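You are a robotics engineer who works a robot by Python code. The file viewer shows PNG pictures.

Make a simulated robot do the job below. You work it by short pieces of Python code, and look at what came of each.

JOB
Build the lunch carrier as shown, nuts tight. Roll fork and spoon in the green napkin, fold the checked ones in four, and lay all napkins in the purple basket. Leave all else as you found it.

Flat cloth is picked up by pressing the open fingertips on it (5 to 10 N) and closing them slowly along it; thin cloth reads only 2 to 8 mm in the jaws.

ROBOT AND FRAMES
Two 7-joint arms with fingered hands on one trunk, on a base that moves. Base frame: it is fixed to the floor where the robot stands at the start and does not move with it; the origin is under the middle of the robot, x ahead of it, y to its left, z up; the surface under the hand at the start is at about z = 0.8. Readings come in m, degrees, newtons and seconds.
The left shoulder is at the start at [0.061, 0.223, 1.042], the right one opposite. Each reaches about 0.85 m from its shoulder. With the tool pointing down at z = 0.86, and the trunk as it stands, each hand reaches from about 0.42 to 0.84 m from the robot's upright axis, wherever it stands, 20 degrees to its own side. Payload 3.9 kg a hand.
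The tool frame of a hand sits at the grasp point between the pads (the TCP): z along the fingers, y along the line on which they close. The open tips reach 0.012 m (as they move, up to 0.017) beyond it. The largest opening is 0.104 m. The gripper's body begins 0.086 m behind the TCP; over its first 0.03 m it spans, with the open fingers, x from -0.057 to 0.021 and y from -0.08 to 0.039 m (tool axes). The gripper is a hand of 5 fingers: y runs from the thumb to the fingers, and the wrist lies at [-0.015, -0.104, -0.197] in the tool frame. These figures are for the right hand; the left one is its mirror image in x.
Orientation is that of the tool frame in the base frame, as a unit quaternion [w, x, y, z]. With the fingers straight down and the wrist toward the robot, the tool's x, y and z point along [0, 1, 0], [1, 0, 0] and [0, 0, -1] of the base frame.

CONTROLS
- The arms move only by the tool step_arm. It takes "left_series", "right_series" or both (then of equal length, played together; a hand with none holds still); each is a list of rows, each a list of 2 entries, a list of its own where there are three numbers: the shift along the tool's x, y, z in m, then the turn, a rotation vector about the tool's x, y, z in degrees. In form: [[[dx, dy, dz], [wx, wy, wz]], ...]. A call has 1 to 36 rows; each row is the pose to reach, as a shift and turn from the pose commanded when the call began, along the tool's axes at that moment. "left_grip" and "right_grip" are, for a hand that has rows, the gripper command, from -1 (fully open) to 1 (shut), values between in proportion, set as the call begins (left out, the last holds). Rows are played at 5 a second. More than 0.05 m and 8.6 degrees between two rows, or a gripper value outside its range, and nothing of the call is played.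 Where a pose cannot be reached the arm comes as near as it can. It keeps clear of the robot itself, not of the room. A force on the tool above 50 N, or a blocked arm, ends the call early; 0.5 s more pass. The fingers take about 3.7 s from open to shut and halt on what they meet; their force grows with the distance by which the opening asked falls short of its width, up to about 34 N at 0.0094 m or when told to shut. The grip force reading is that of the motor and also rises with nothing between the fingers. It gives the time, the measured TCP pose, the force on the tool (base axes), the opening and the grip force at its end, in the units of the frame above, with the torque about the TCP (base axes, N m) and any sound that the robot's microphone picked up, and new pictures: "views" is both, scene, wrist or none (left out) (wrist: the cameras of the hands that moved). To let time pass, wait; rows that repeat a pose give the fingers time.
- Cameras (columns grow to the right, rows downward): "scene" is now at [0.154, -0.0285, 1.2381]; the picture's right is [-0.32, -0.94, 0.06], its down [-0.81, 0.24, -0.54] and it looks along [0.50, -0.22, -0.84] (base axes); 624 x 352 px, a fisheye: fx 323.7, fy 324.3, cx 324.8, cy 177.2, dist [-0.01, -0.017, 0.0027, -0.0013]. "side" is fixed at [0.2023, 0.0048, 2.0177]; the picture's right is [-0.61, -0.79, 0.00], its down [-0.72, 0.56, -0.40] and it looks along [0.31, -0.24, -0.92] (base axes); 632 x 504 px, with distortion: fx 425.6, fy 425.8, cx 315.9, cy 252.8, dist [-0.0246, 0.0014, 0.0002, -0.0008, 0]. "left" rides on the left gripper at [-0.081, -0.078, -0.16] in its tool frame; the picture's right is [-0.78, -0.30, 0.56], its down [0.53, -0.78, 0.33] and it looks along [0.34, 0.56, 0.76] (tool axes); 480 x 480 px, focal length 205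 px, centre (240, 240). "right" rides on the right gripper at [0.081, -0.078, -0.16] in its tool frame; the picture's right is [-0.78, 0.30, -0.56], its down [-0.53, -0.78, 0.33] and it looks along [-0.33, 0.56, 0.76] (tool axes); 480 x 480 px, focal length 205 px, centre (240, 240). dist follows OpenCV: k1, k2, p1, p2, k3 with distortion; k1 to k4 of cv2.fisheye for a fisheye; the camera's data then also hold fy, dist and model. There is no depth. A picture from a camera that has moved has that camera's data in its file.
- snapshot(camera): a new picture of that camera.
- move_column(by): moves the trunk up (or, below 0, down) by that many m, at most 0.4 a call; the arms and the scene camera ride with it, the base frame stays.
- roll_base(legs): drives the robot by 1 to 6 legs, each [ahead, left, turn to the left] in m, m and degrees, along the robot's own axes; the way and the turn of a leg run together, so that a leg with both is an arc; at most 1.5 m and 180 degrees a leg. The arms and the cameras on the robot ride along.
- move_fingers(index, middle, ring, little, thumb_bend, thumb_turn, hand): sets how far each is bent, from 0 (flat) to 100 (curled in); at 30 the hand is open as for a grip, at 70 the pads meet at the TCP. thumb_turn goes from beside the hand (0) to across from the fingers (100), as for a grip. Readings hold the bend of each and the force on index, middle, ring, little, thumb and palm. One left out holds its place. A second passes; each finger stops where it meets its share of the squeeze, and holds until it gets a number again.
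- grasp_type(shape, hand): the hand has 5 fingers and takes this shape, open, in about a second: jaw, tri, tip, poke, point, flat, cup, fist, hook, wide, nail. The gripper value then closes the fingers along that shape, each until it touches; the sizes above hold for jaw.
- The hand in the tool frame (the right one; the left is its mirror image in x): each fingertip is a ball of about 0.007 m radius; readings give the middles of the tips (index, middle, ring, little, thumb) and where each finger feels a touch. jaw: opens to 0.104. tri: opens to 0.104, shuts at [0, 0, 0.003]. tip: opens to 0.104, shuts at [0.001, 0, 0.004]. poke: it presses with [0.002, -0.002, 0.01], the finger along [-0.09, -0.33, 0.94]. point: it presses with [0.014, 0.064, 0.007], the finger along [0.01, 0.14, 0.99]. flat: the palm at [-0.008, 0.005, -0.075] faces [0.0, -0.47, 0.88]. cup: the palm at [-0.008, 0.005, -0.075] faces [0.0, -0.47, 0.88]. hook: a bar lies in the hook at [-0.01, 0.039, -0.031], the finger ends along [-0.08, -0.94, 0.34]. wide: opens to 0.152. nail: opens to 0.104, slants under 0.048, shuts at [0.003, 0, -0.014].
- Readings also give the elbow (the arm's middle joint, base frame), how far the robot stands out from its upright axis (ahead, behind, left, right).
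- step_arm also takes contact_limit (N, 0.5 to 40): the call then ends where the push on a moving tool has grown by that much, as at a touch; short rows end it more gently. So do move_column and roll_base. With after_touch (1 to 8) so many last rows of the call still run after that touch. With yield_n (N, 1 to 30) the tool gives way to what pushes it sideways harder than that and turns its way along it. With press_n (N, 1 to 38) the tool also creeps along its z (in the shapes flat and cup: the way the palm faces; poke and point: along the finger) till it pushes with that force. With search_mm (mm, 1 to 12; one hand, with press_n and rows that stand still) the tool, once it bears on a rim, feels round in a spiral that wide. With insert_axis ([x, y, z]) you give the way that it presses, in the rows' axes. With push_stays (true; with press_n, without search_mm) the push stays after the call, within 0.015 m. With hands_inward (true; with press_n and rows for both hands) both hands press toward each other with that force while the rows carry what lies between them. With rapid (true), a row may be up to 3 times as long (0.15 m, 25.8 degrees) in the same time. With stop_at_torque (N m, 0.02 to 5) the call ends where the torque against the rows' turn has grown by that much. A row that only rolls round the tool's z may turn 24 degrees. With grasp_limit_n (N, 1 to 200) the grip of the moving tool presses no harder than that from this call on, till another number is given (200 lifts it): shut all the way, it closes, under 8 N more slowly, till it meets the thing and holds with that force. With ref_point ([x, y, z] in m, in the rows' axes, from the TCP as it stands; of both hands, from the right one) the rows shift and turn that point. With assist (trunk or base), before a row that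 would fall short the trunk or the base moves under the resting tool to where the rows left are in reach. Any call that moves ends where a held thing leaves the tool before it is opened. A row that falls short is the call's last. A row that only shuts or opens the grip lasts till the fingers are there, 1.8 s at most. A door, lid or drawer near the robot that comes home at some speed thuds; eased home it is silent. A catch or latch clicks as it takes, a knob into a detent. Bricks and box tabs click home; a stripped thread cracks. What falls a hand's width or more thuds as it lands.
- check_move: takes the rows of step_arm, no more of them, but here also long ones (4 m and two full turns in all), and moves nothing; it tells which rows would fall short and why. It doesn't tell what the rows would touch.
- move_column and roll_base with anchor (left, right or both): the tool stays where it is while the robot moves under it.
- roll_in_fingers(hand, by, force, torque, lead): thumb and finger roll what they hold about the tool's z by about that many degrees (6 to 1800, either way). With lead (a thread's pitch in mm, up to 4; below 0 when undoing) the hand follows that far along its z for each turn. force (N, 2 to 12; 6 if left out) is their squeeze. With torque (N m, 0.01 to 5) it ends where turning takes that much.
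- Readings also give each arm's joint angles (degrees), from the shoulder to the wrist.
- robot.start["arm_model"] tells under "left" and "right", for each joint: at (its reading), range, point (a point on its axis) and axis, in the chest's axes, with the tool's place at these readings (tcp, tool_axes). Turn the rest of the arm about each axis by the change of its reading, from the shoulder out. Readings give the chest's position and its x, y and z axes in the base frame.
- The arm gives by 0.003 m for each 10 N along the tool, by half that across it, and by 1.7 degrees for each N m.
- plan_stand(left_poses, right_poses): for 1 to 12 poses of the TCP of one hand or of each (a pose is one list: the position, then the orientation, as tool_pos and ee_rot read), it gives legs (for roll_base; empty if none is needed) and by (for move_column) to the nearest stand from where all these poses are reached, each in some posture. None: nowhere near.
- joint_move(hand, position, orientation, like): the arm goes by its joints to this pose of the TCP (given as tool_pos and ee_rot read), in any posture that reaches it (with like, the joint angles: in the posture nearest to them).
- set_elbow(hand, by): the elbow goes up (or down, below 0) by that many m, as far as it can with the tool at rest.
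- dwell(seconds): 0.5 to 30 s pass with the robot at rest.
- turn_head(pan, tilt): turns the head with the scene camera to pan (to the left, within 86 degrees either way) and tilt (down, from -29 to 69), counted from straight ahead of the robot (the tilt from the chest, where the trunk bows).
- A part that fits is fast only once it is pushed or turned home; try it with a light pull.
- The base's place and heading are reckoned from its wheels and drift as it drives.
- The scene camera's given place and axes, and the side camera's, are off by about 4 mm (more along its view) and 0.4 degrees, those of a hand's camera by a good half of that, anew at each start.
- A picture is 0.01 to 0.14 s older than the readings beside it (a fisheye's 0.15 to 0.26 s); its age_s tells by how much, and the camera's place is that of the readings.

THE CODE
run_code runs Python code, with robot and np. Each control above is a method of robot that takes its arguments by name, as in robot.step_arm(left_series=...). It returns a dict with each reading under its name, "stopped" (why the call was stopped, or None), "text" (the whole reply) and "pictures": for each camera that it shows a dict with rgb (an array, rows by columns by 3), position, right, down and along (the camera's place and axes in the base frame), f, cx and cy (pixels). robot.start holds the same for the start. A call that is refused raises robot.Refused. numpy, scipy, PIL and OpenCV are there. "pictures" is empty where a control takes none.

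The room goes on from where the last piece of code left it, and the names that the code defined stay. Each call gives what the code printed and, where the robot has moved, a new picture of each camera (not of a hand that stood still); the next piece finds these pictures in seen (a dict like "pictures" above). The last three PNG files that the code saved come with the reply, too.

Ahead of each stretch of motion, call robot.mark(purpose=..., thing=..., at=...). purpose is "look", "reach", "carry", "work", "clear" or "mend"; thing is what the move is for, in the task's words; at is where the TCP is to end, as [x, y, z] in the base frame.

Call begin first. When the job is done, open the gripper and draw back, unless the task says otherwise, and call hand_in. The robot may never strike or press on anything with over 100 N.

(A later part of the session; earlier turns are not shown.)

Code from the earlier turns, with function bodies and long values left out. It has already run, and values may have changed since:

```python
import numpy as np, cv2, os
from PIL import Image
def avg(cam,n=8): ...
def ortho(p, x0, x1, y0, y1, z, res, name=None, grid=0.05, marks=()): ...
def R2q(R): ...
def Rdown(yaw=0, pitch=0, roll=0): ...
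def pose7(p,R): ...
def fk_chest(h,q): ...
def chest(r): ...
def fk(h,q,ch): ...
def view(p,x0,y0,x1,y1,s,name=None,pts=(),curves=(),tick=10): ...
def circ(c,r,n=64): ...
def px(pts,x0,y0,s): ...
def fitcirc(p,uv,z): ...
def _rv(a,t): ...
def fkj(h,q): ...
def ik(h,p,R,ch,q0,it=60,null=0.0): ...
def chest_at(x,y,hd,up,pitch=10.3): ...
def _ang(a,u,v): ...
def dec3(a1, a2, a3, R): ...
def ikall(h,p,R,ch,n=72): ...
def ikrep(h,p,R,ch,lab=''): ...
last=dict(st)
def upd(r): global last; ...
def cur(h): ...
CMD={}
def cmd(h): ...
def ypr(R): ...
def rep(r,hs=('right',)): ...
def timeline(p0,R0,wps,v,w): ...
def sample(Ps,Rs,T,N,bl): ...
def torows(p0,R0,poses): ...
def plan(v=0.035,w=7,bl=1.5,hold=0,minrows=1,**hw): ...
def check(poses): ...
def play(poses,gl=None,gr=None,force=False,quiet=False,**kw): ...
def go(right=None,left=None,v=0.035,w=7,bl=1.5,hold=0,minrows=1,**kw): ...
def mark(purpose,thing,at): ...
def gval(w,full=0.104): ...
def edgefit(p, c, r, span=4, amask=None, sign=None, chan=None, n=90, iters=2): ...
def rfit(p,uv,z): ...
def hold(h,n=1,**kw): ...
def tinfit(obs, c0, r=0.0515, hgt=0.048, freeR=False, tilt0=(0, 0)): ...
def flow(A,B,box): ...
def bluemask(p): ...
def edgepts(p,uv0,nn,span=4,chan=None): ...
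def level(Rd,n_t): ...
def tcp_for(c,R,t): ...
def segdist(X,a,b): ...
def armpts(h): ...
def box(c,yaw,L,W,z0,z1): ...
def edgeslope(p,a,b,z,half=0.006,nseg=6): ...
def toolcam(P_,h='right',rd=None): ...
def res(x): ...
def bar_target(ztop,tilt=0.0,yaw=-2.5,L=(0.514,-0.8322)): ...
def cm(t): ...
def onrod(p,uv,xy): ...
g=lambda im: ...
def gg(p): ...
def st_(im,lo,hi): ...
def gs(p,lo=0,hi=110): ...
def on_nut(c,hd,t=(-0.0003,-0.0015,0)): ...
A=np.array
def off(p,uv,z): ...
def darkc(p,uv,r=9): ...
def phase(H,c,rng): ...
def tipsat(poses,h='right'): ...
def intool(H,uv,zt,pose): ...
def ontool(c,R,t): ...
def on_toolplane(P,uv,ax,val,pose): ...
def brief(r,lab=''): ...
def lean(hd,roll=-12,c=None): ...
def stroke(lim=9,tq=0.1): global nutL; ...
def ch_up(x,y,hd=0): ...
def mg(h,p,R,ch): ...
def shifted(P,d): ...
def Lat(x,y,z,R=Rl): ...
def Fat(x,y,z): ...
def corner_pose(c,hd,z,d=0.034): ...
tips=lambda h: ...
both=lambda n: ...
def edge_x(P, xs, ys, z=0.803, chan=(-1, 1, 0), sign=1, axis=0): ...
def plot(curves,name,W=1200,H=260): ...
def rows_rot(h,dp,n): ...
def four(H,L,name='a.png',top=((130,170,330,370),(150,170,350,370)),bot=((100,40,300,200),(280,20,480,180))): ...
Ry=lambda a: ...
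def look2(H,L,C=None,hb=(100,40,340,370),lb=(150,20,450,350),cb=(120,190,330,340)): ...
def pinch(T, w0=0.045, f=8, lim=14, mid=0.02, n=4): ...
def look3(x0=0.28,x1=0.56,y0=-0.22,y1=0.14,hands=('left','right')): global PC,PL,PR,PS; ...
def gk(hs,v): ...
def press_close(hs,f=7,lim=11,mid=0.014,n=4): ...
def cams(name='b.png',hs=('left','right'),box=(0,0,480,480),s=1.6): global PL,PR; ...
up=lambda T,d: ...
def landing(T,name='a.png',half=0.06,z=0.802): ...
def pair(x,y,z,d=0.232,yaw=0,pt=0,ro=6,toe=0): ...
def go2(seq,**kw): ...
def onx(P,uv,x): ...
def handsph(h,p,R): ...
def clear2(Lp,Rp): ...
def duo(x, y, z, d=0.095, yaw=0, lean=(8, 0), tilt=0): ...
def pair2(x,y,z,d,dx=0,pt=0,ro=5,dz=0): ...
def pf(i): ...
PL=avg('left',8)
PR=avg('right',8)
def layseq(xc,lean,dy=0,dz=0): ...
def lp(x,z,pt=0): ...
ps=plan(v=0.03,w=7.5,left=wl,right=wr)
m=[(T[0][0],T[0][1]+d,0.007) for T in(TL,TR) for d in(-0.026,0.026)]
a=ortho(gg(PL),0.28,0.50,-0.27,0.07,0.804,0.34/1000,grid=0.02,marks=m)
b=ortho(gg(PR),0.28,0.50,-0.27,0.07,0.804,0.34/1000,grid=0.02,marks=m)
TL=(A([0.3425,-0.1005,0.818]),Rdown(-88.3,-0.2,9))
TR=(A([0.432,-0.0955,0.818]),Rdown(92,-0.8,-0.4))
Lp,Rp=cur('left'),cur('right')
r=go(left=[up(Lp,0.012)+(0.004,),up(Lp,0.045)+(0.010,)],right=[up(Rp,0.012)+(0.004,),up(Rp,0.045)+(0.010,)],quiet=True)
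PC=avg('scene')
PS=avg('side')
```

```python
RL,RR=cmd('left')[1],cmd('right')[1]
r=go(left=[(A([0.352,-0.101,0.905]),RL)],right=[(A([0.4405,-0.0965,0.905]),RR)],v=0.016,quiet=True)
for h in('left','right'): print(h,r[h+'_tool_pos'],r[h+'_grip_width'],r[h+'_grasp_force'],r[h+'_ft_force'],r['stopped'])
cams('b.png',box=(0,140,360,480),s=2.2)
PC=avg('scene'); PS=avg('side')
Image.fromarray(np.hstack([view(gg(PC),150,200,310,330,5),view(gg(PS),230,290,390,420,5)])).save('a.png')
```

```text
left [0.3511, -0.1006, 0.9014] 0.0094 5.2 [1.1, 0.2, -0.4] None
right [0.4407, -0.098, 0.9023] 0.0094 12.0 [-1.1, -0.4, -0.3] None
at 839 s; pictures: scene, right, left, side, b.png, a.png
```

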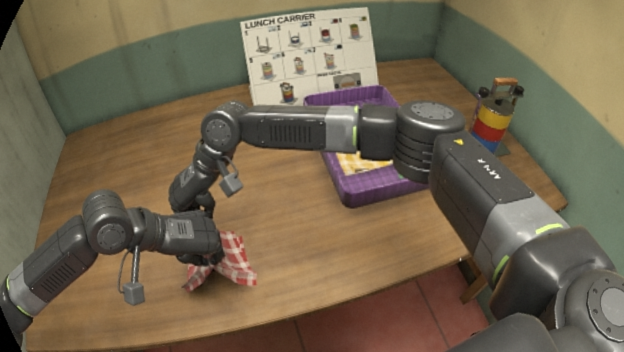

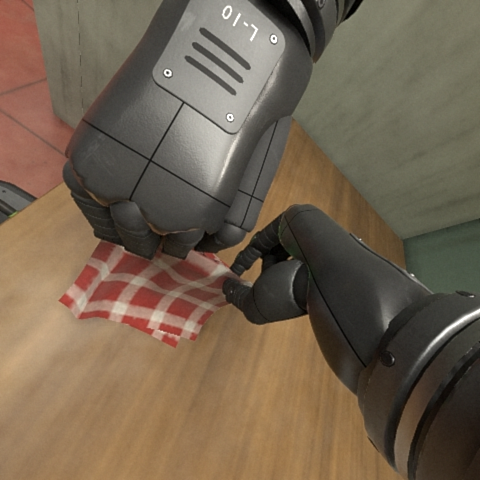

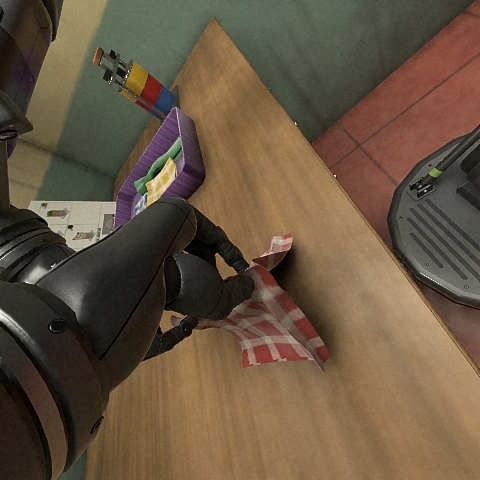

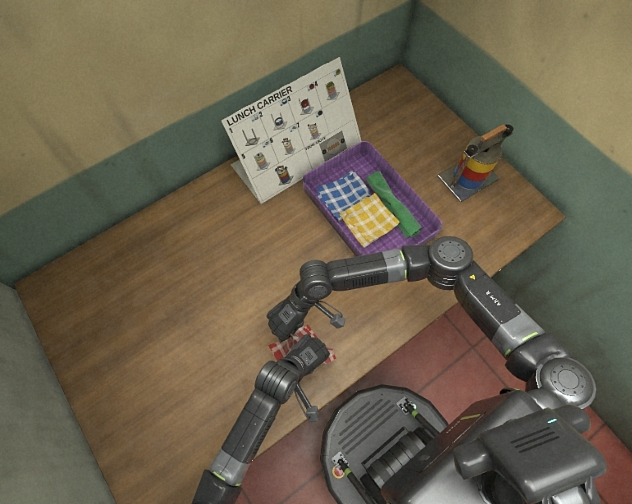

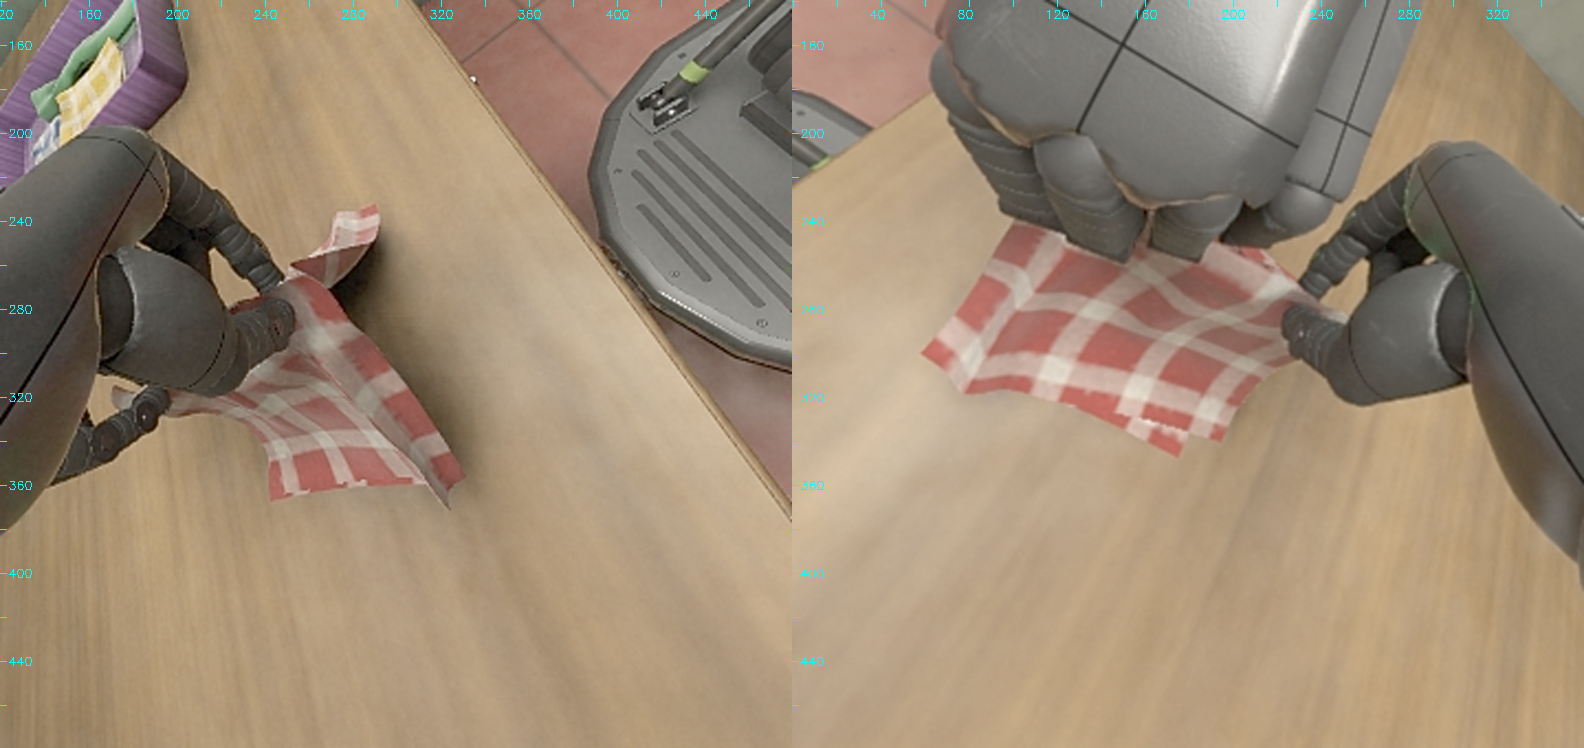

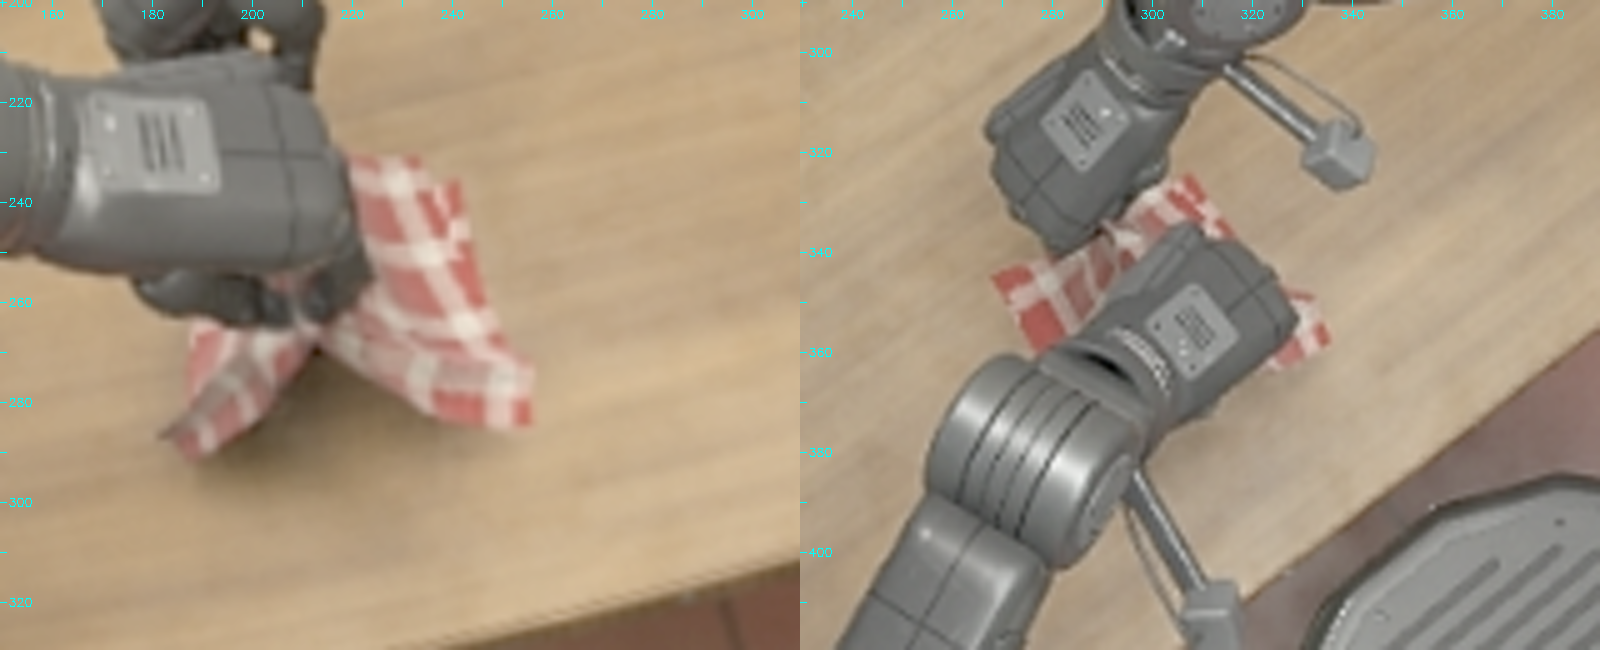

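```python
mark('carry','red checked napkin to the purple basket',[0.565,-0.565,0.835])
r=go(left=[(A([0.368,-0.103,0.963]),RL)],right=[(A([0.4565,-0.0985,0.963]),RR)],v=0.02,quiet=True)
for h in('left','right'): print(h,r[h+'_tool_pos'],r[h+'_grip_width'],r[h+'_grasp_force'],r[h+'_ft_force'],r['stopped'])
if min(r['left_grip_width'],r['right_grip_width'])>0.005:
    r=upd(robot.roll_base(legs=[[0.095,-0.195,0]])); CMD.clear()
    for h in('left','right'): print(h,r[h+'_tool_pos'],r[h+'_grip_width'],r[h+'_grasp_force'],r[h+'_ft_force'],r['stopped'],r[h+'_elbow'])
    print(r['chest position'])
cams('b.png')
PC=avg('scene'); PS=avg('side')
a=ortho(gg(shifted(PS,[-0.003,-0.007,0])),0.38,0.84,-0.72,-0.26,0.808,0.46/700)
b=ortho(gg(shifted(PC,[0,-0.013,0])),0.38,0.84,-0.72,-0.26,0.808,0.46/700)
Image.fromarray(np.hstack([a,b])).save('a.png')
view(gg(PC),140,180,300,320,6,'c.png')
```

```text
left [0.3676, -0.1027, 0.96] 0.0094 5.7 [0.8, 0.2, -0.4] None
right [0.457, -0.0991, 0.9604] 0.0094 11.9 [-0.8, -0.3, 0.0] None
left [0.4602, -0.3012, 0.9597] 0.0094 4.6 [1.1, 0.2, -0.4] None [0.305, 0.068, 1.106]
right [0.55, -0.2975, 0.9602] 0.0094 11.8 [-1.4, -0.6, -0.2] None [0.397, -0.65, 1.152]
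[0.042, -0.3733, 1.2054]
at 844 s; pictures: scene, right, left, side, b.png, a.png, c.png
```

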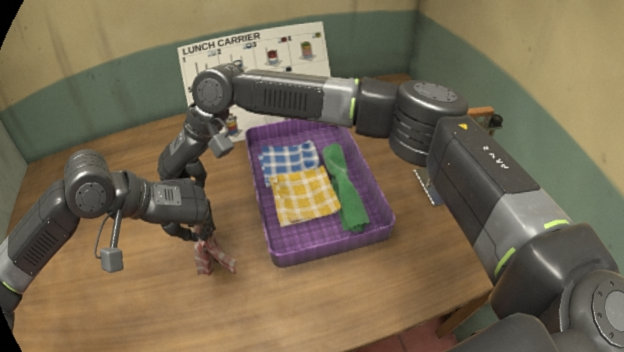

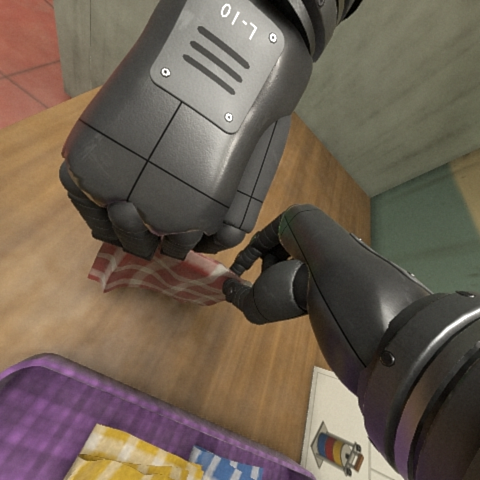

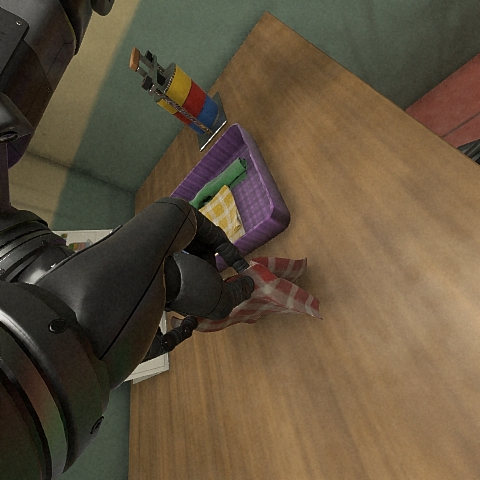

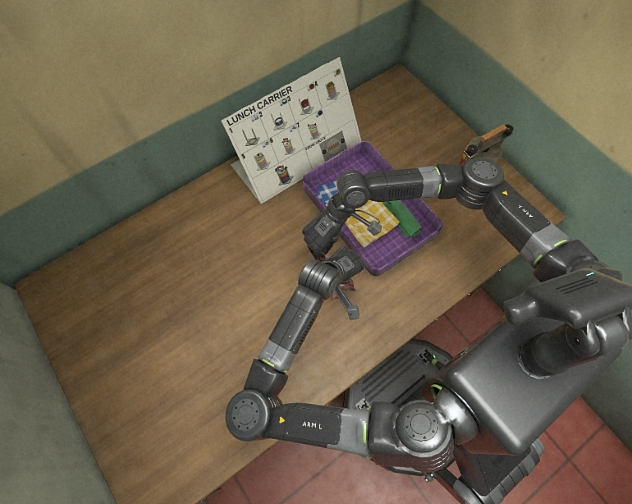

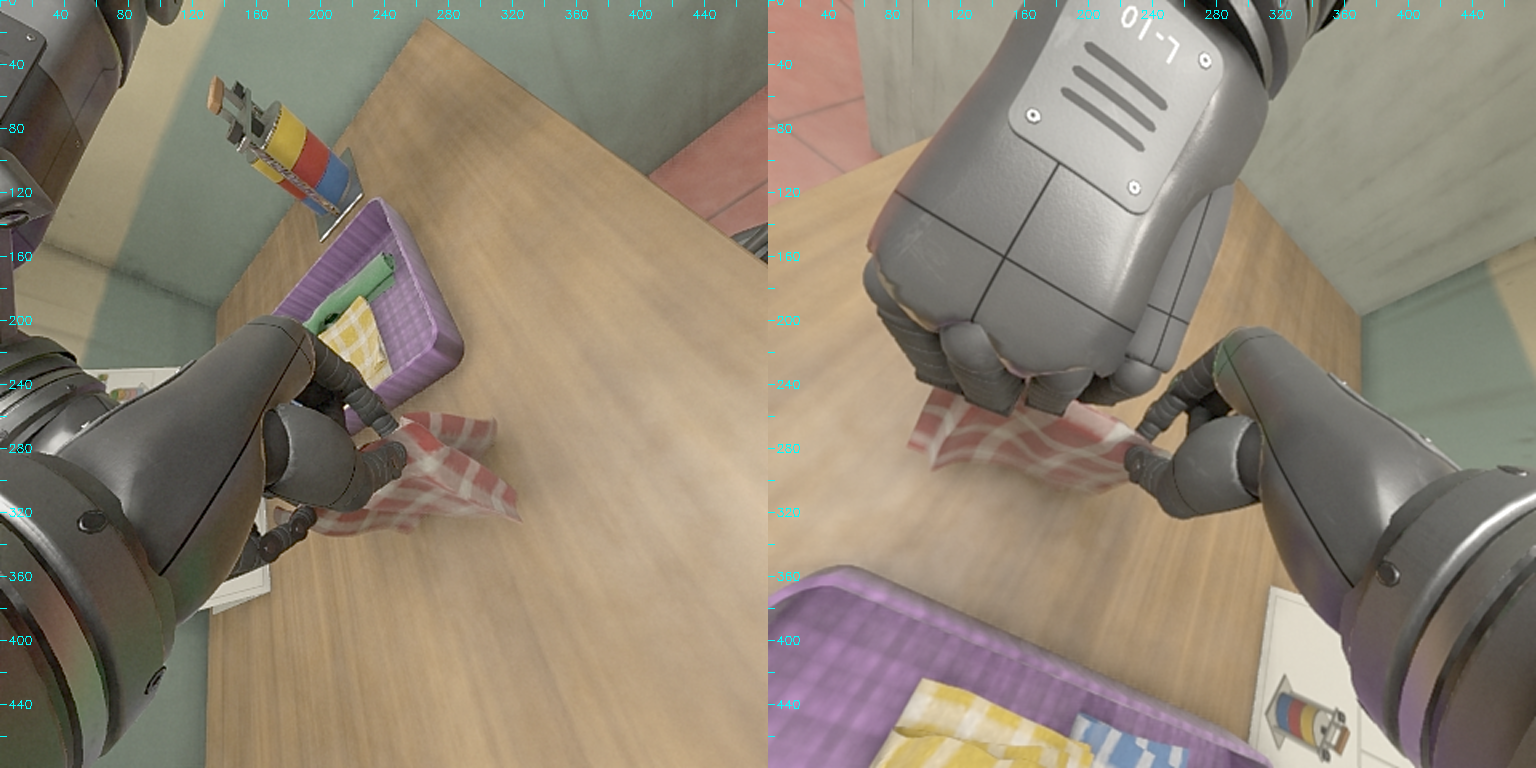

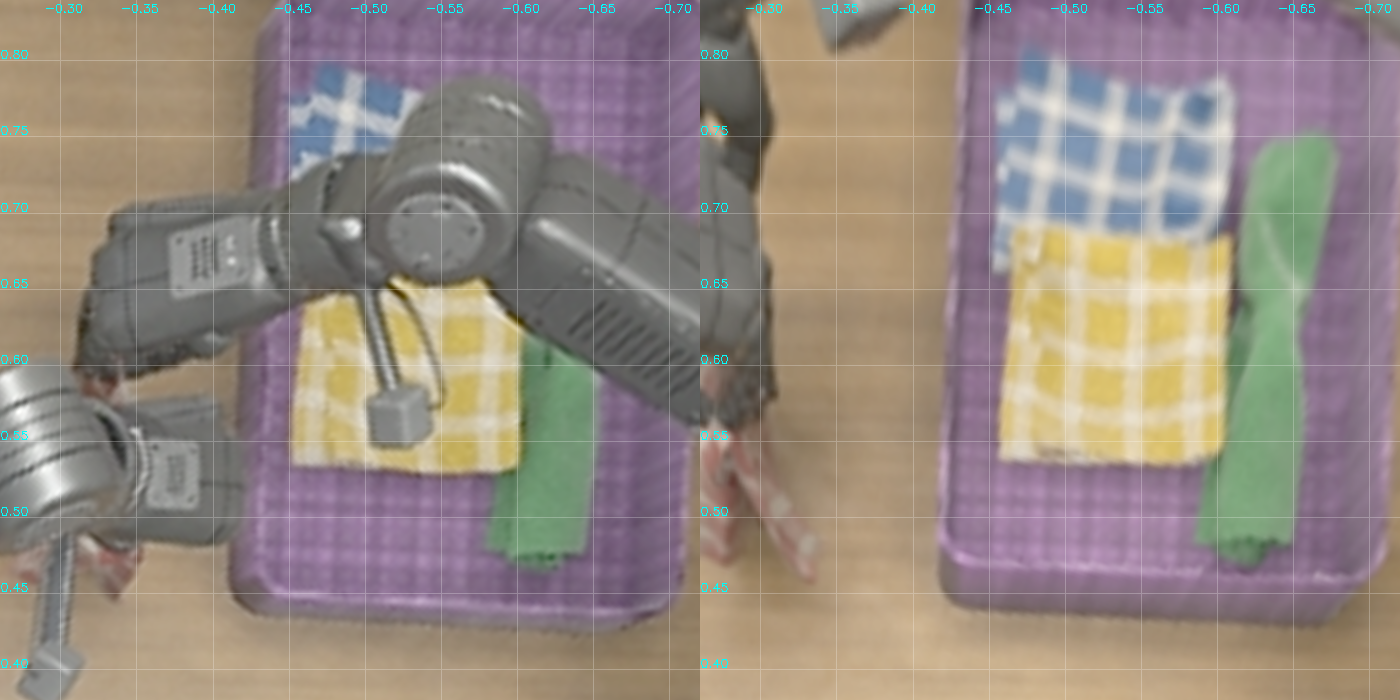

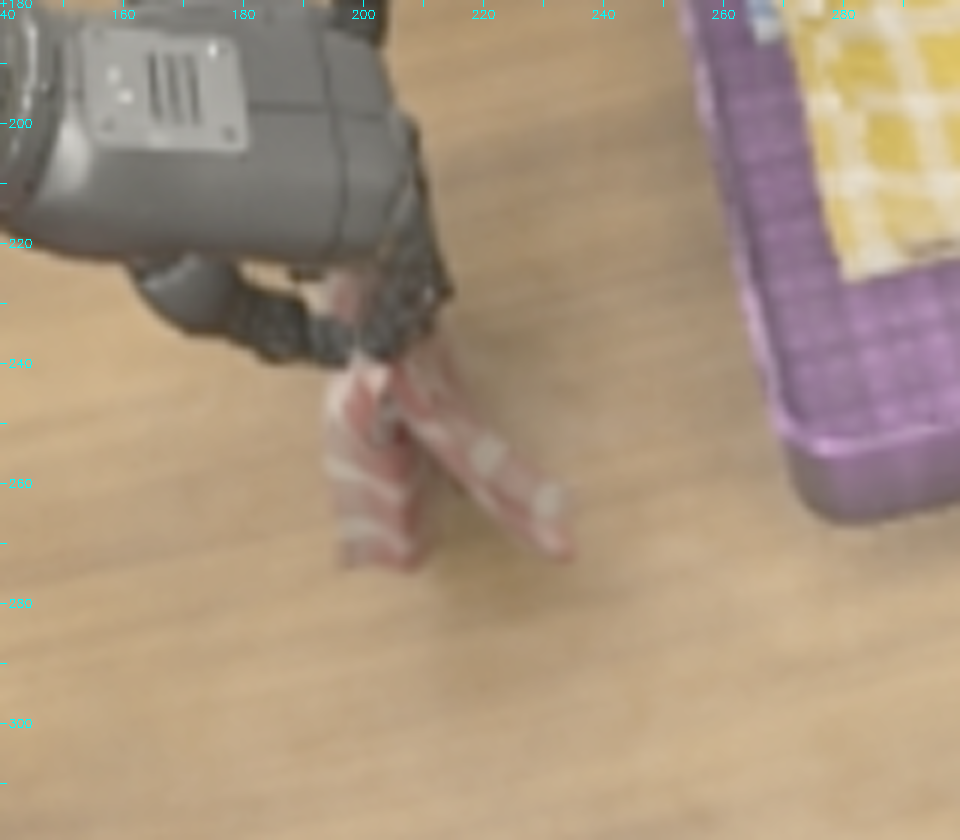

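```python
xc=0.54; D=0.089; lean=(9,0.5)
seq=[duo(xc,-0.375,0.966,D,-1.5,lean,0),duo(xc,-0.44,0.95,D,-2,lean,2),duo(xc,-0.495,0.913,D,-2,lean,5),duo(xc,-0.55,0.887,D,-2,lean,6),
     duo(xc,-0.569,0.865,D,-2,lean,6),duo(xc,-0.564,0.843,D,-2,lean,6),duo(xc,-0.565,0.835,D,-2,lean,6)]
vs=[0.022,0.02,0.018,0.016,0.012,0.012,0.008]
ps=plan(right=[s['right']+(v,) for s,v in zip(seq,vs)],left=[s['left']+(v,) for s,v in zip(seq,vs)]); print(len(ps['left']),check(ps))
cl=[float(clear2(a,b)[0]) for a,b in zip(ps['left'],ps['right'])]; print(cl)
ikrep('right',*seq[-1]['right'],chest(last)); ikrep('left',*seq[-1]['left'],chest(last))
```

```text
22 every row is in reach
[0.03, 0.03, 0.029, 0.029, 0.029, 0.029, 0.029, 0.029, 0.029, 0.029, 0.029, 0.028, 0.028, 0.028, 0.028, 0.028, 0.028, 0.028, 0.028, 0.028, 0.027, 0.027]
    54 mg 49 [ 64.  39. -75.  64. 115. -64. -80.] elb [ 0.31 -0.79  1.09] range y [-0.79 -0.5 ] z [0.97 1.22]
    30 mg 19 [ 68.  -4. -89.  69.  69. -53. -21.] elb [ 0.38 -0.19  1.08] range y [-0.29 -0.19] z [0.96 1.25]
at 844 s; pictures: scene, side
```

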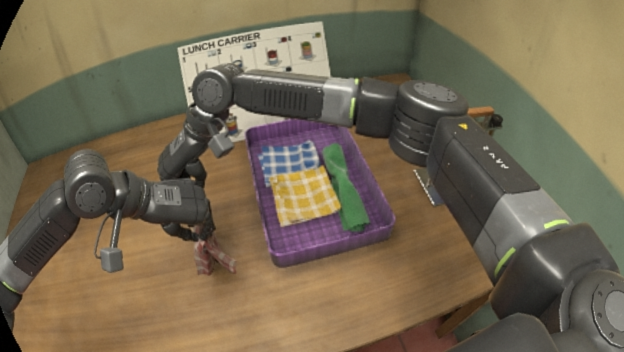

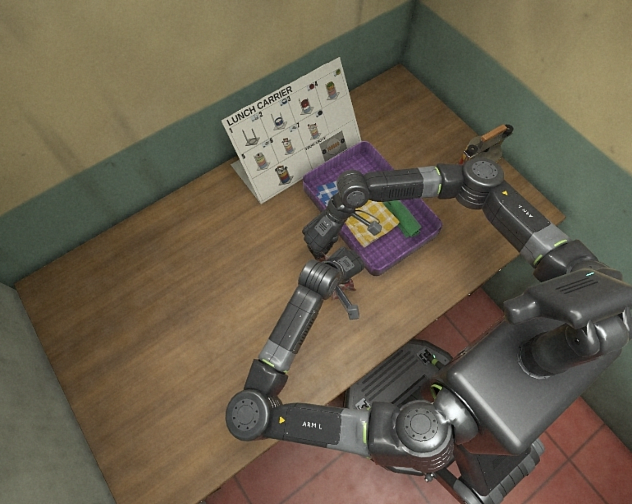

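```python
seq[0]=duo(xc,-0.355,0.966,D,-1.5,lean,0)
r=go(right=[s['right']+(v,) for s,v in zip(seq,vs)],left=[s['left']+(v,) for s,v in zip(seq,vs)],quiet=True)
for h in('left','right'): print(h,r[h+'_tool_pos'],r[h+'_grip_width'],r[h+'_grasp_force'],r[h+'_ft_force'],r['stopped'],r[h+'_elbow'])
cams('b.png')
PC=avg('scene'); view(gg(PC),220,100,420,290,4,'a.png')
```

```text
left [0.4958, -0.5629, 0.835] 0.0094 5.0 [0.8, 0.1, -0.2] None [0.38, -0.194, 1.07]
right [0.5849, -0.5674, 0.8344] 0.0094 11.3 [-1.1, -0.3, 0.0] None [0.312, -0.791, 1.081]
at 849 s; pictures: scene, right, left, side, b.png, a.png
```

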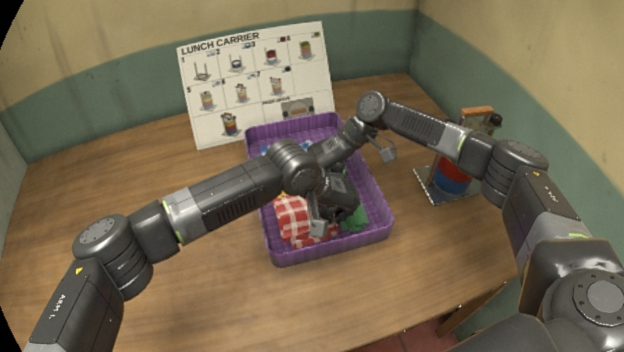

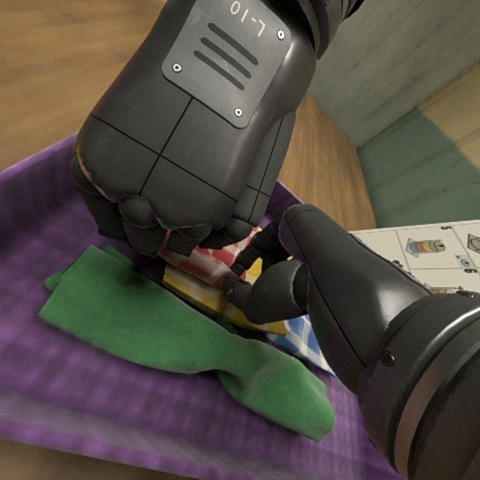

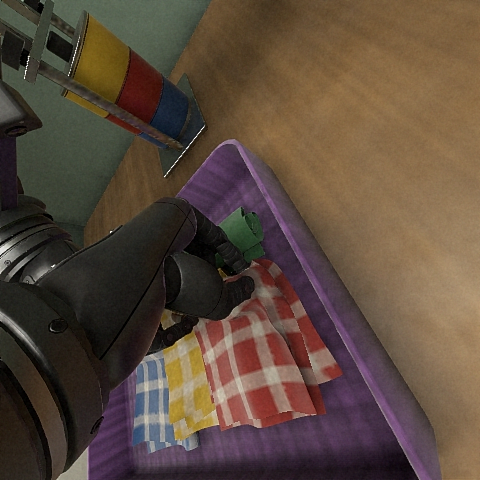

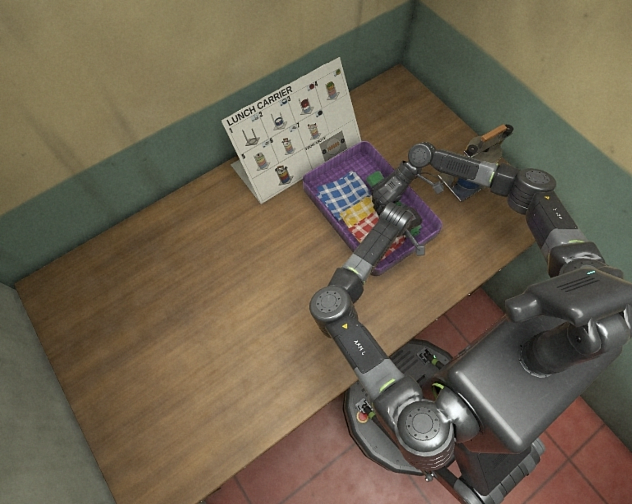

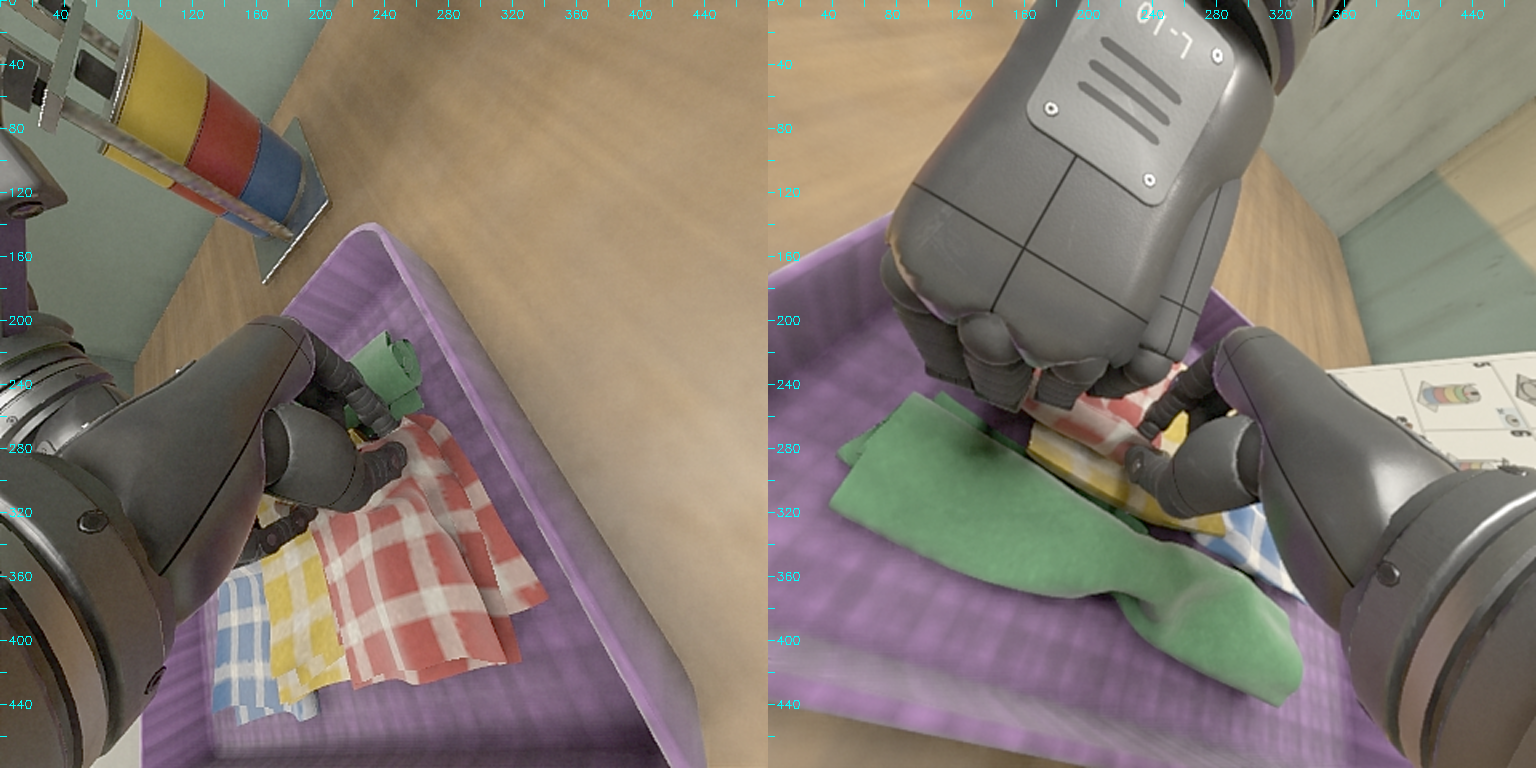

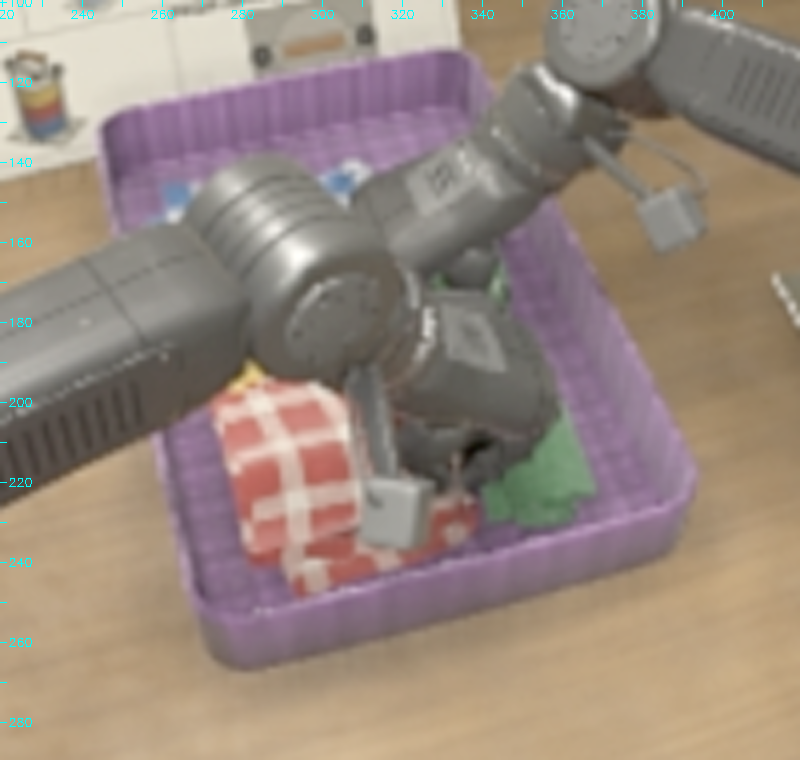

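```python
PL=avg('left',8)
a=ortho(gg(PL),0.43,0.68,-0.64,-0.39,0.812,0.25/800,grid=0.02)
b=ortho(gg(shifted(PC,[0,-0.013,0])),0.43,0.68,-0.64,-0.39,0.812,0.25/800,grid=0.02)
Image.fromarray(np.hstack([a,b])).save('a.png')
view(gg(PL),190,240,370,450,5,'b.png')
```

```text
at 849 s; pictures: a.png, b.png
```

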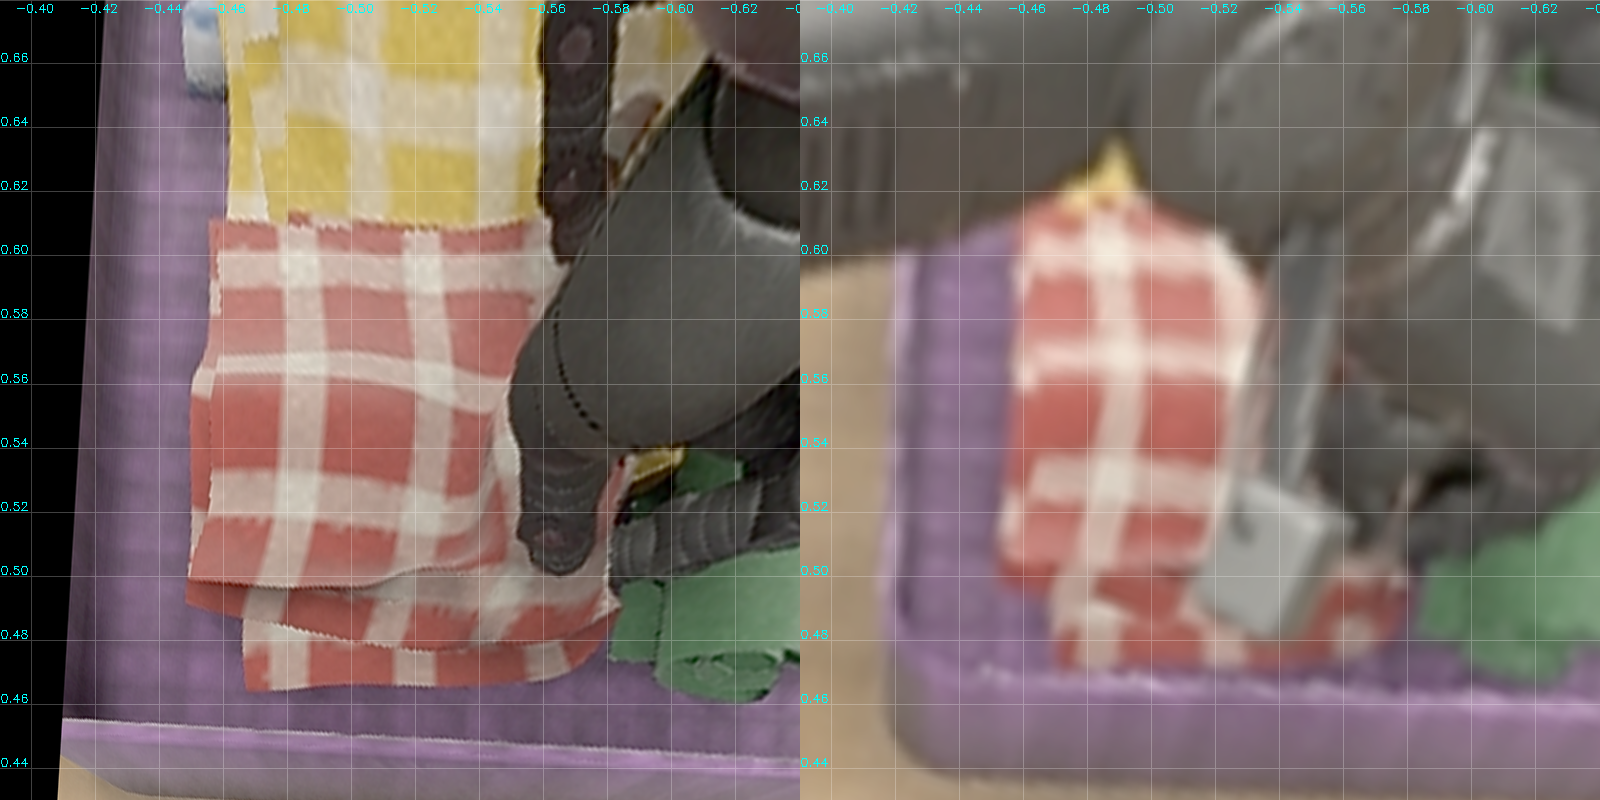

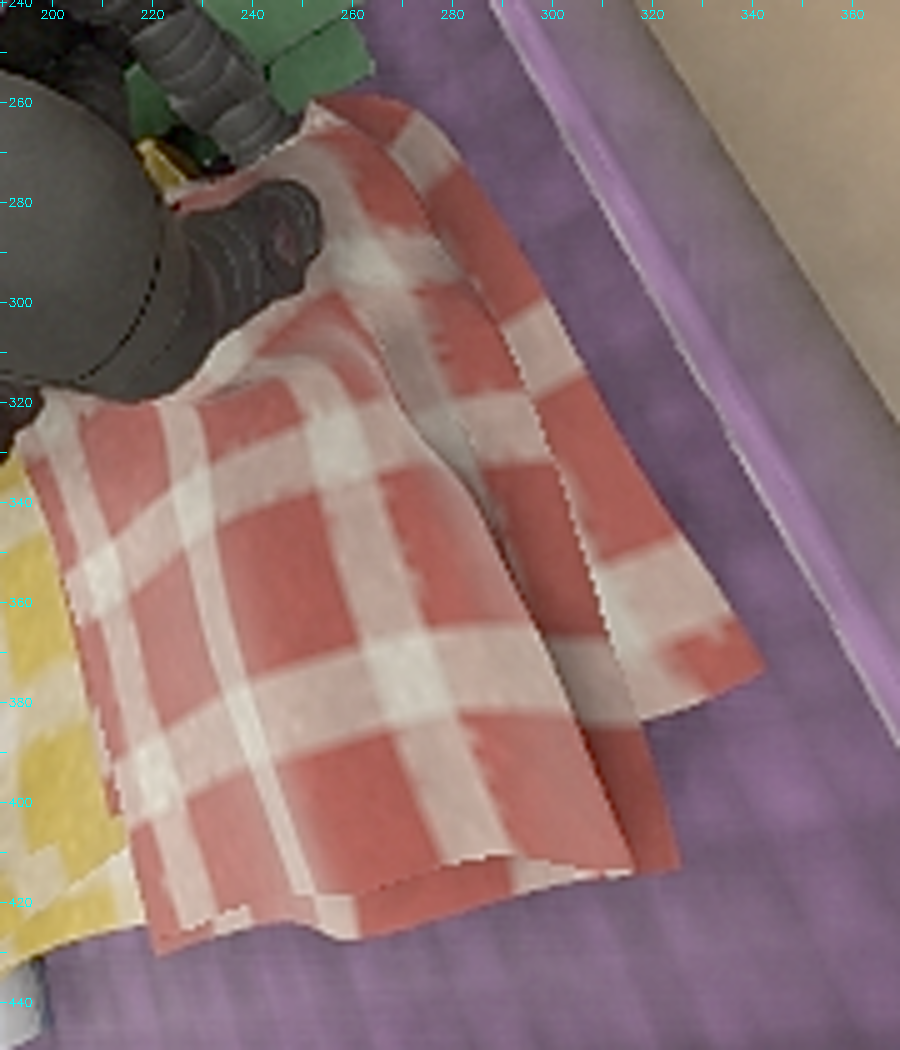

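```python
mark('clear','red checked napkin',[0.59,-0.55,0.93])
r=go2([duo(xc,-0.564,0.836,D,-2,lean,6)],minrows=5,gl=gval(0.025),gr=gval(0.025),quiet=True)
for h in('left','right'): print(h,r[h+'_tool_pos'],r[h+'_grip_width'],r[h+'_grasp_force'],r[h+'_ft_force'],r['stopped'])
s1=duo(xc,-0.566,0.866,D,-2,lean,6); s2=duo(xc-0.005,-0.55,0.93,0.115,-2,lean,4)
r=go(right=[s1['right']+(0.013,),s2['right']],left=[s1['left']+(0.013,),s2['left']],quiet=True)
for h in('left','right'): print(h,r[h+'_tool_pos'],r[h+'_grip_width'],r[h+'_grasp_force'],r[h+'_ft_force'],r['stopped'])
cams('b.png')
a=ortho(gg(PL),0.42,0.72,-0.68,-0.38,0.814,0.30/750,grid=0.02); b=ortho(gg(PR),0.42,0.72,-0.68,-0.38,0.814,0.30/750,grid=0.02)
Image.fromarray(np.hstack([a,b])).save('a.png')
```

```text
left [0.4956, -0.5627, 0.8352] 0.0246 0.0 [0.6, 0.1, -0.5] None
right [0.5851, -0.5659, 0.8353] 0.0257 0.1 [-0.5, -0.5, -0.2] None
left [0.4782, -0.5484, 0.9293] 0.0246 0.2 [0.6, 0.1, -0.4] None
right [0.5926, -0.5528, 0.9295] 0.0257 0.1 [-0.1, -0.3, 0.0] None
at 853 s; pictures: scene, right, left, side, b.png, a.png
```

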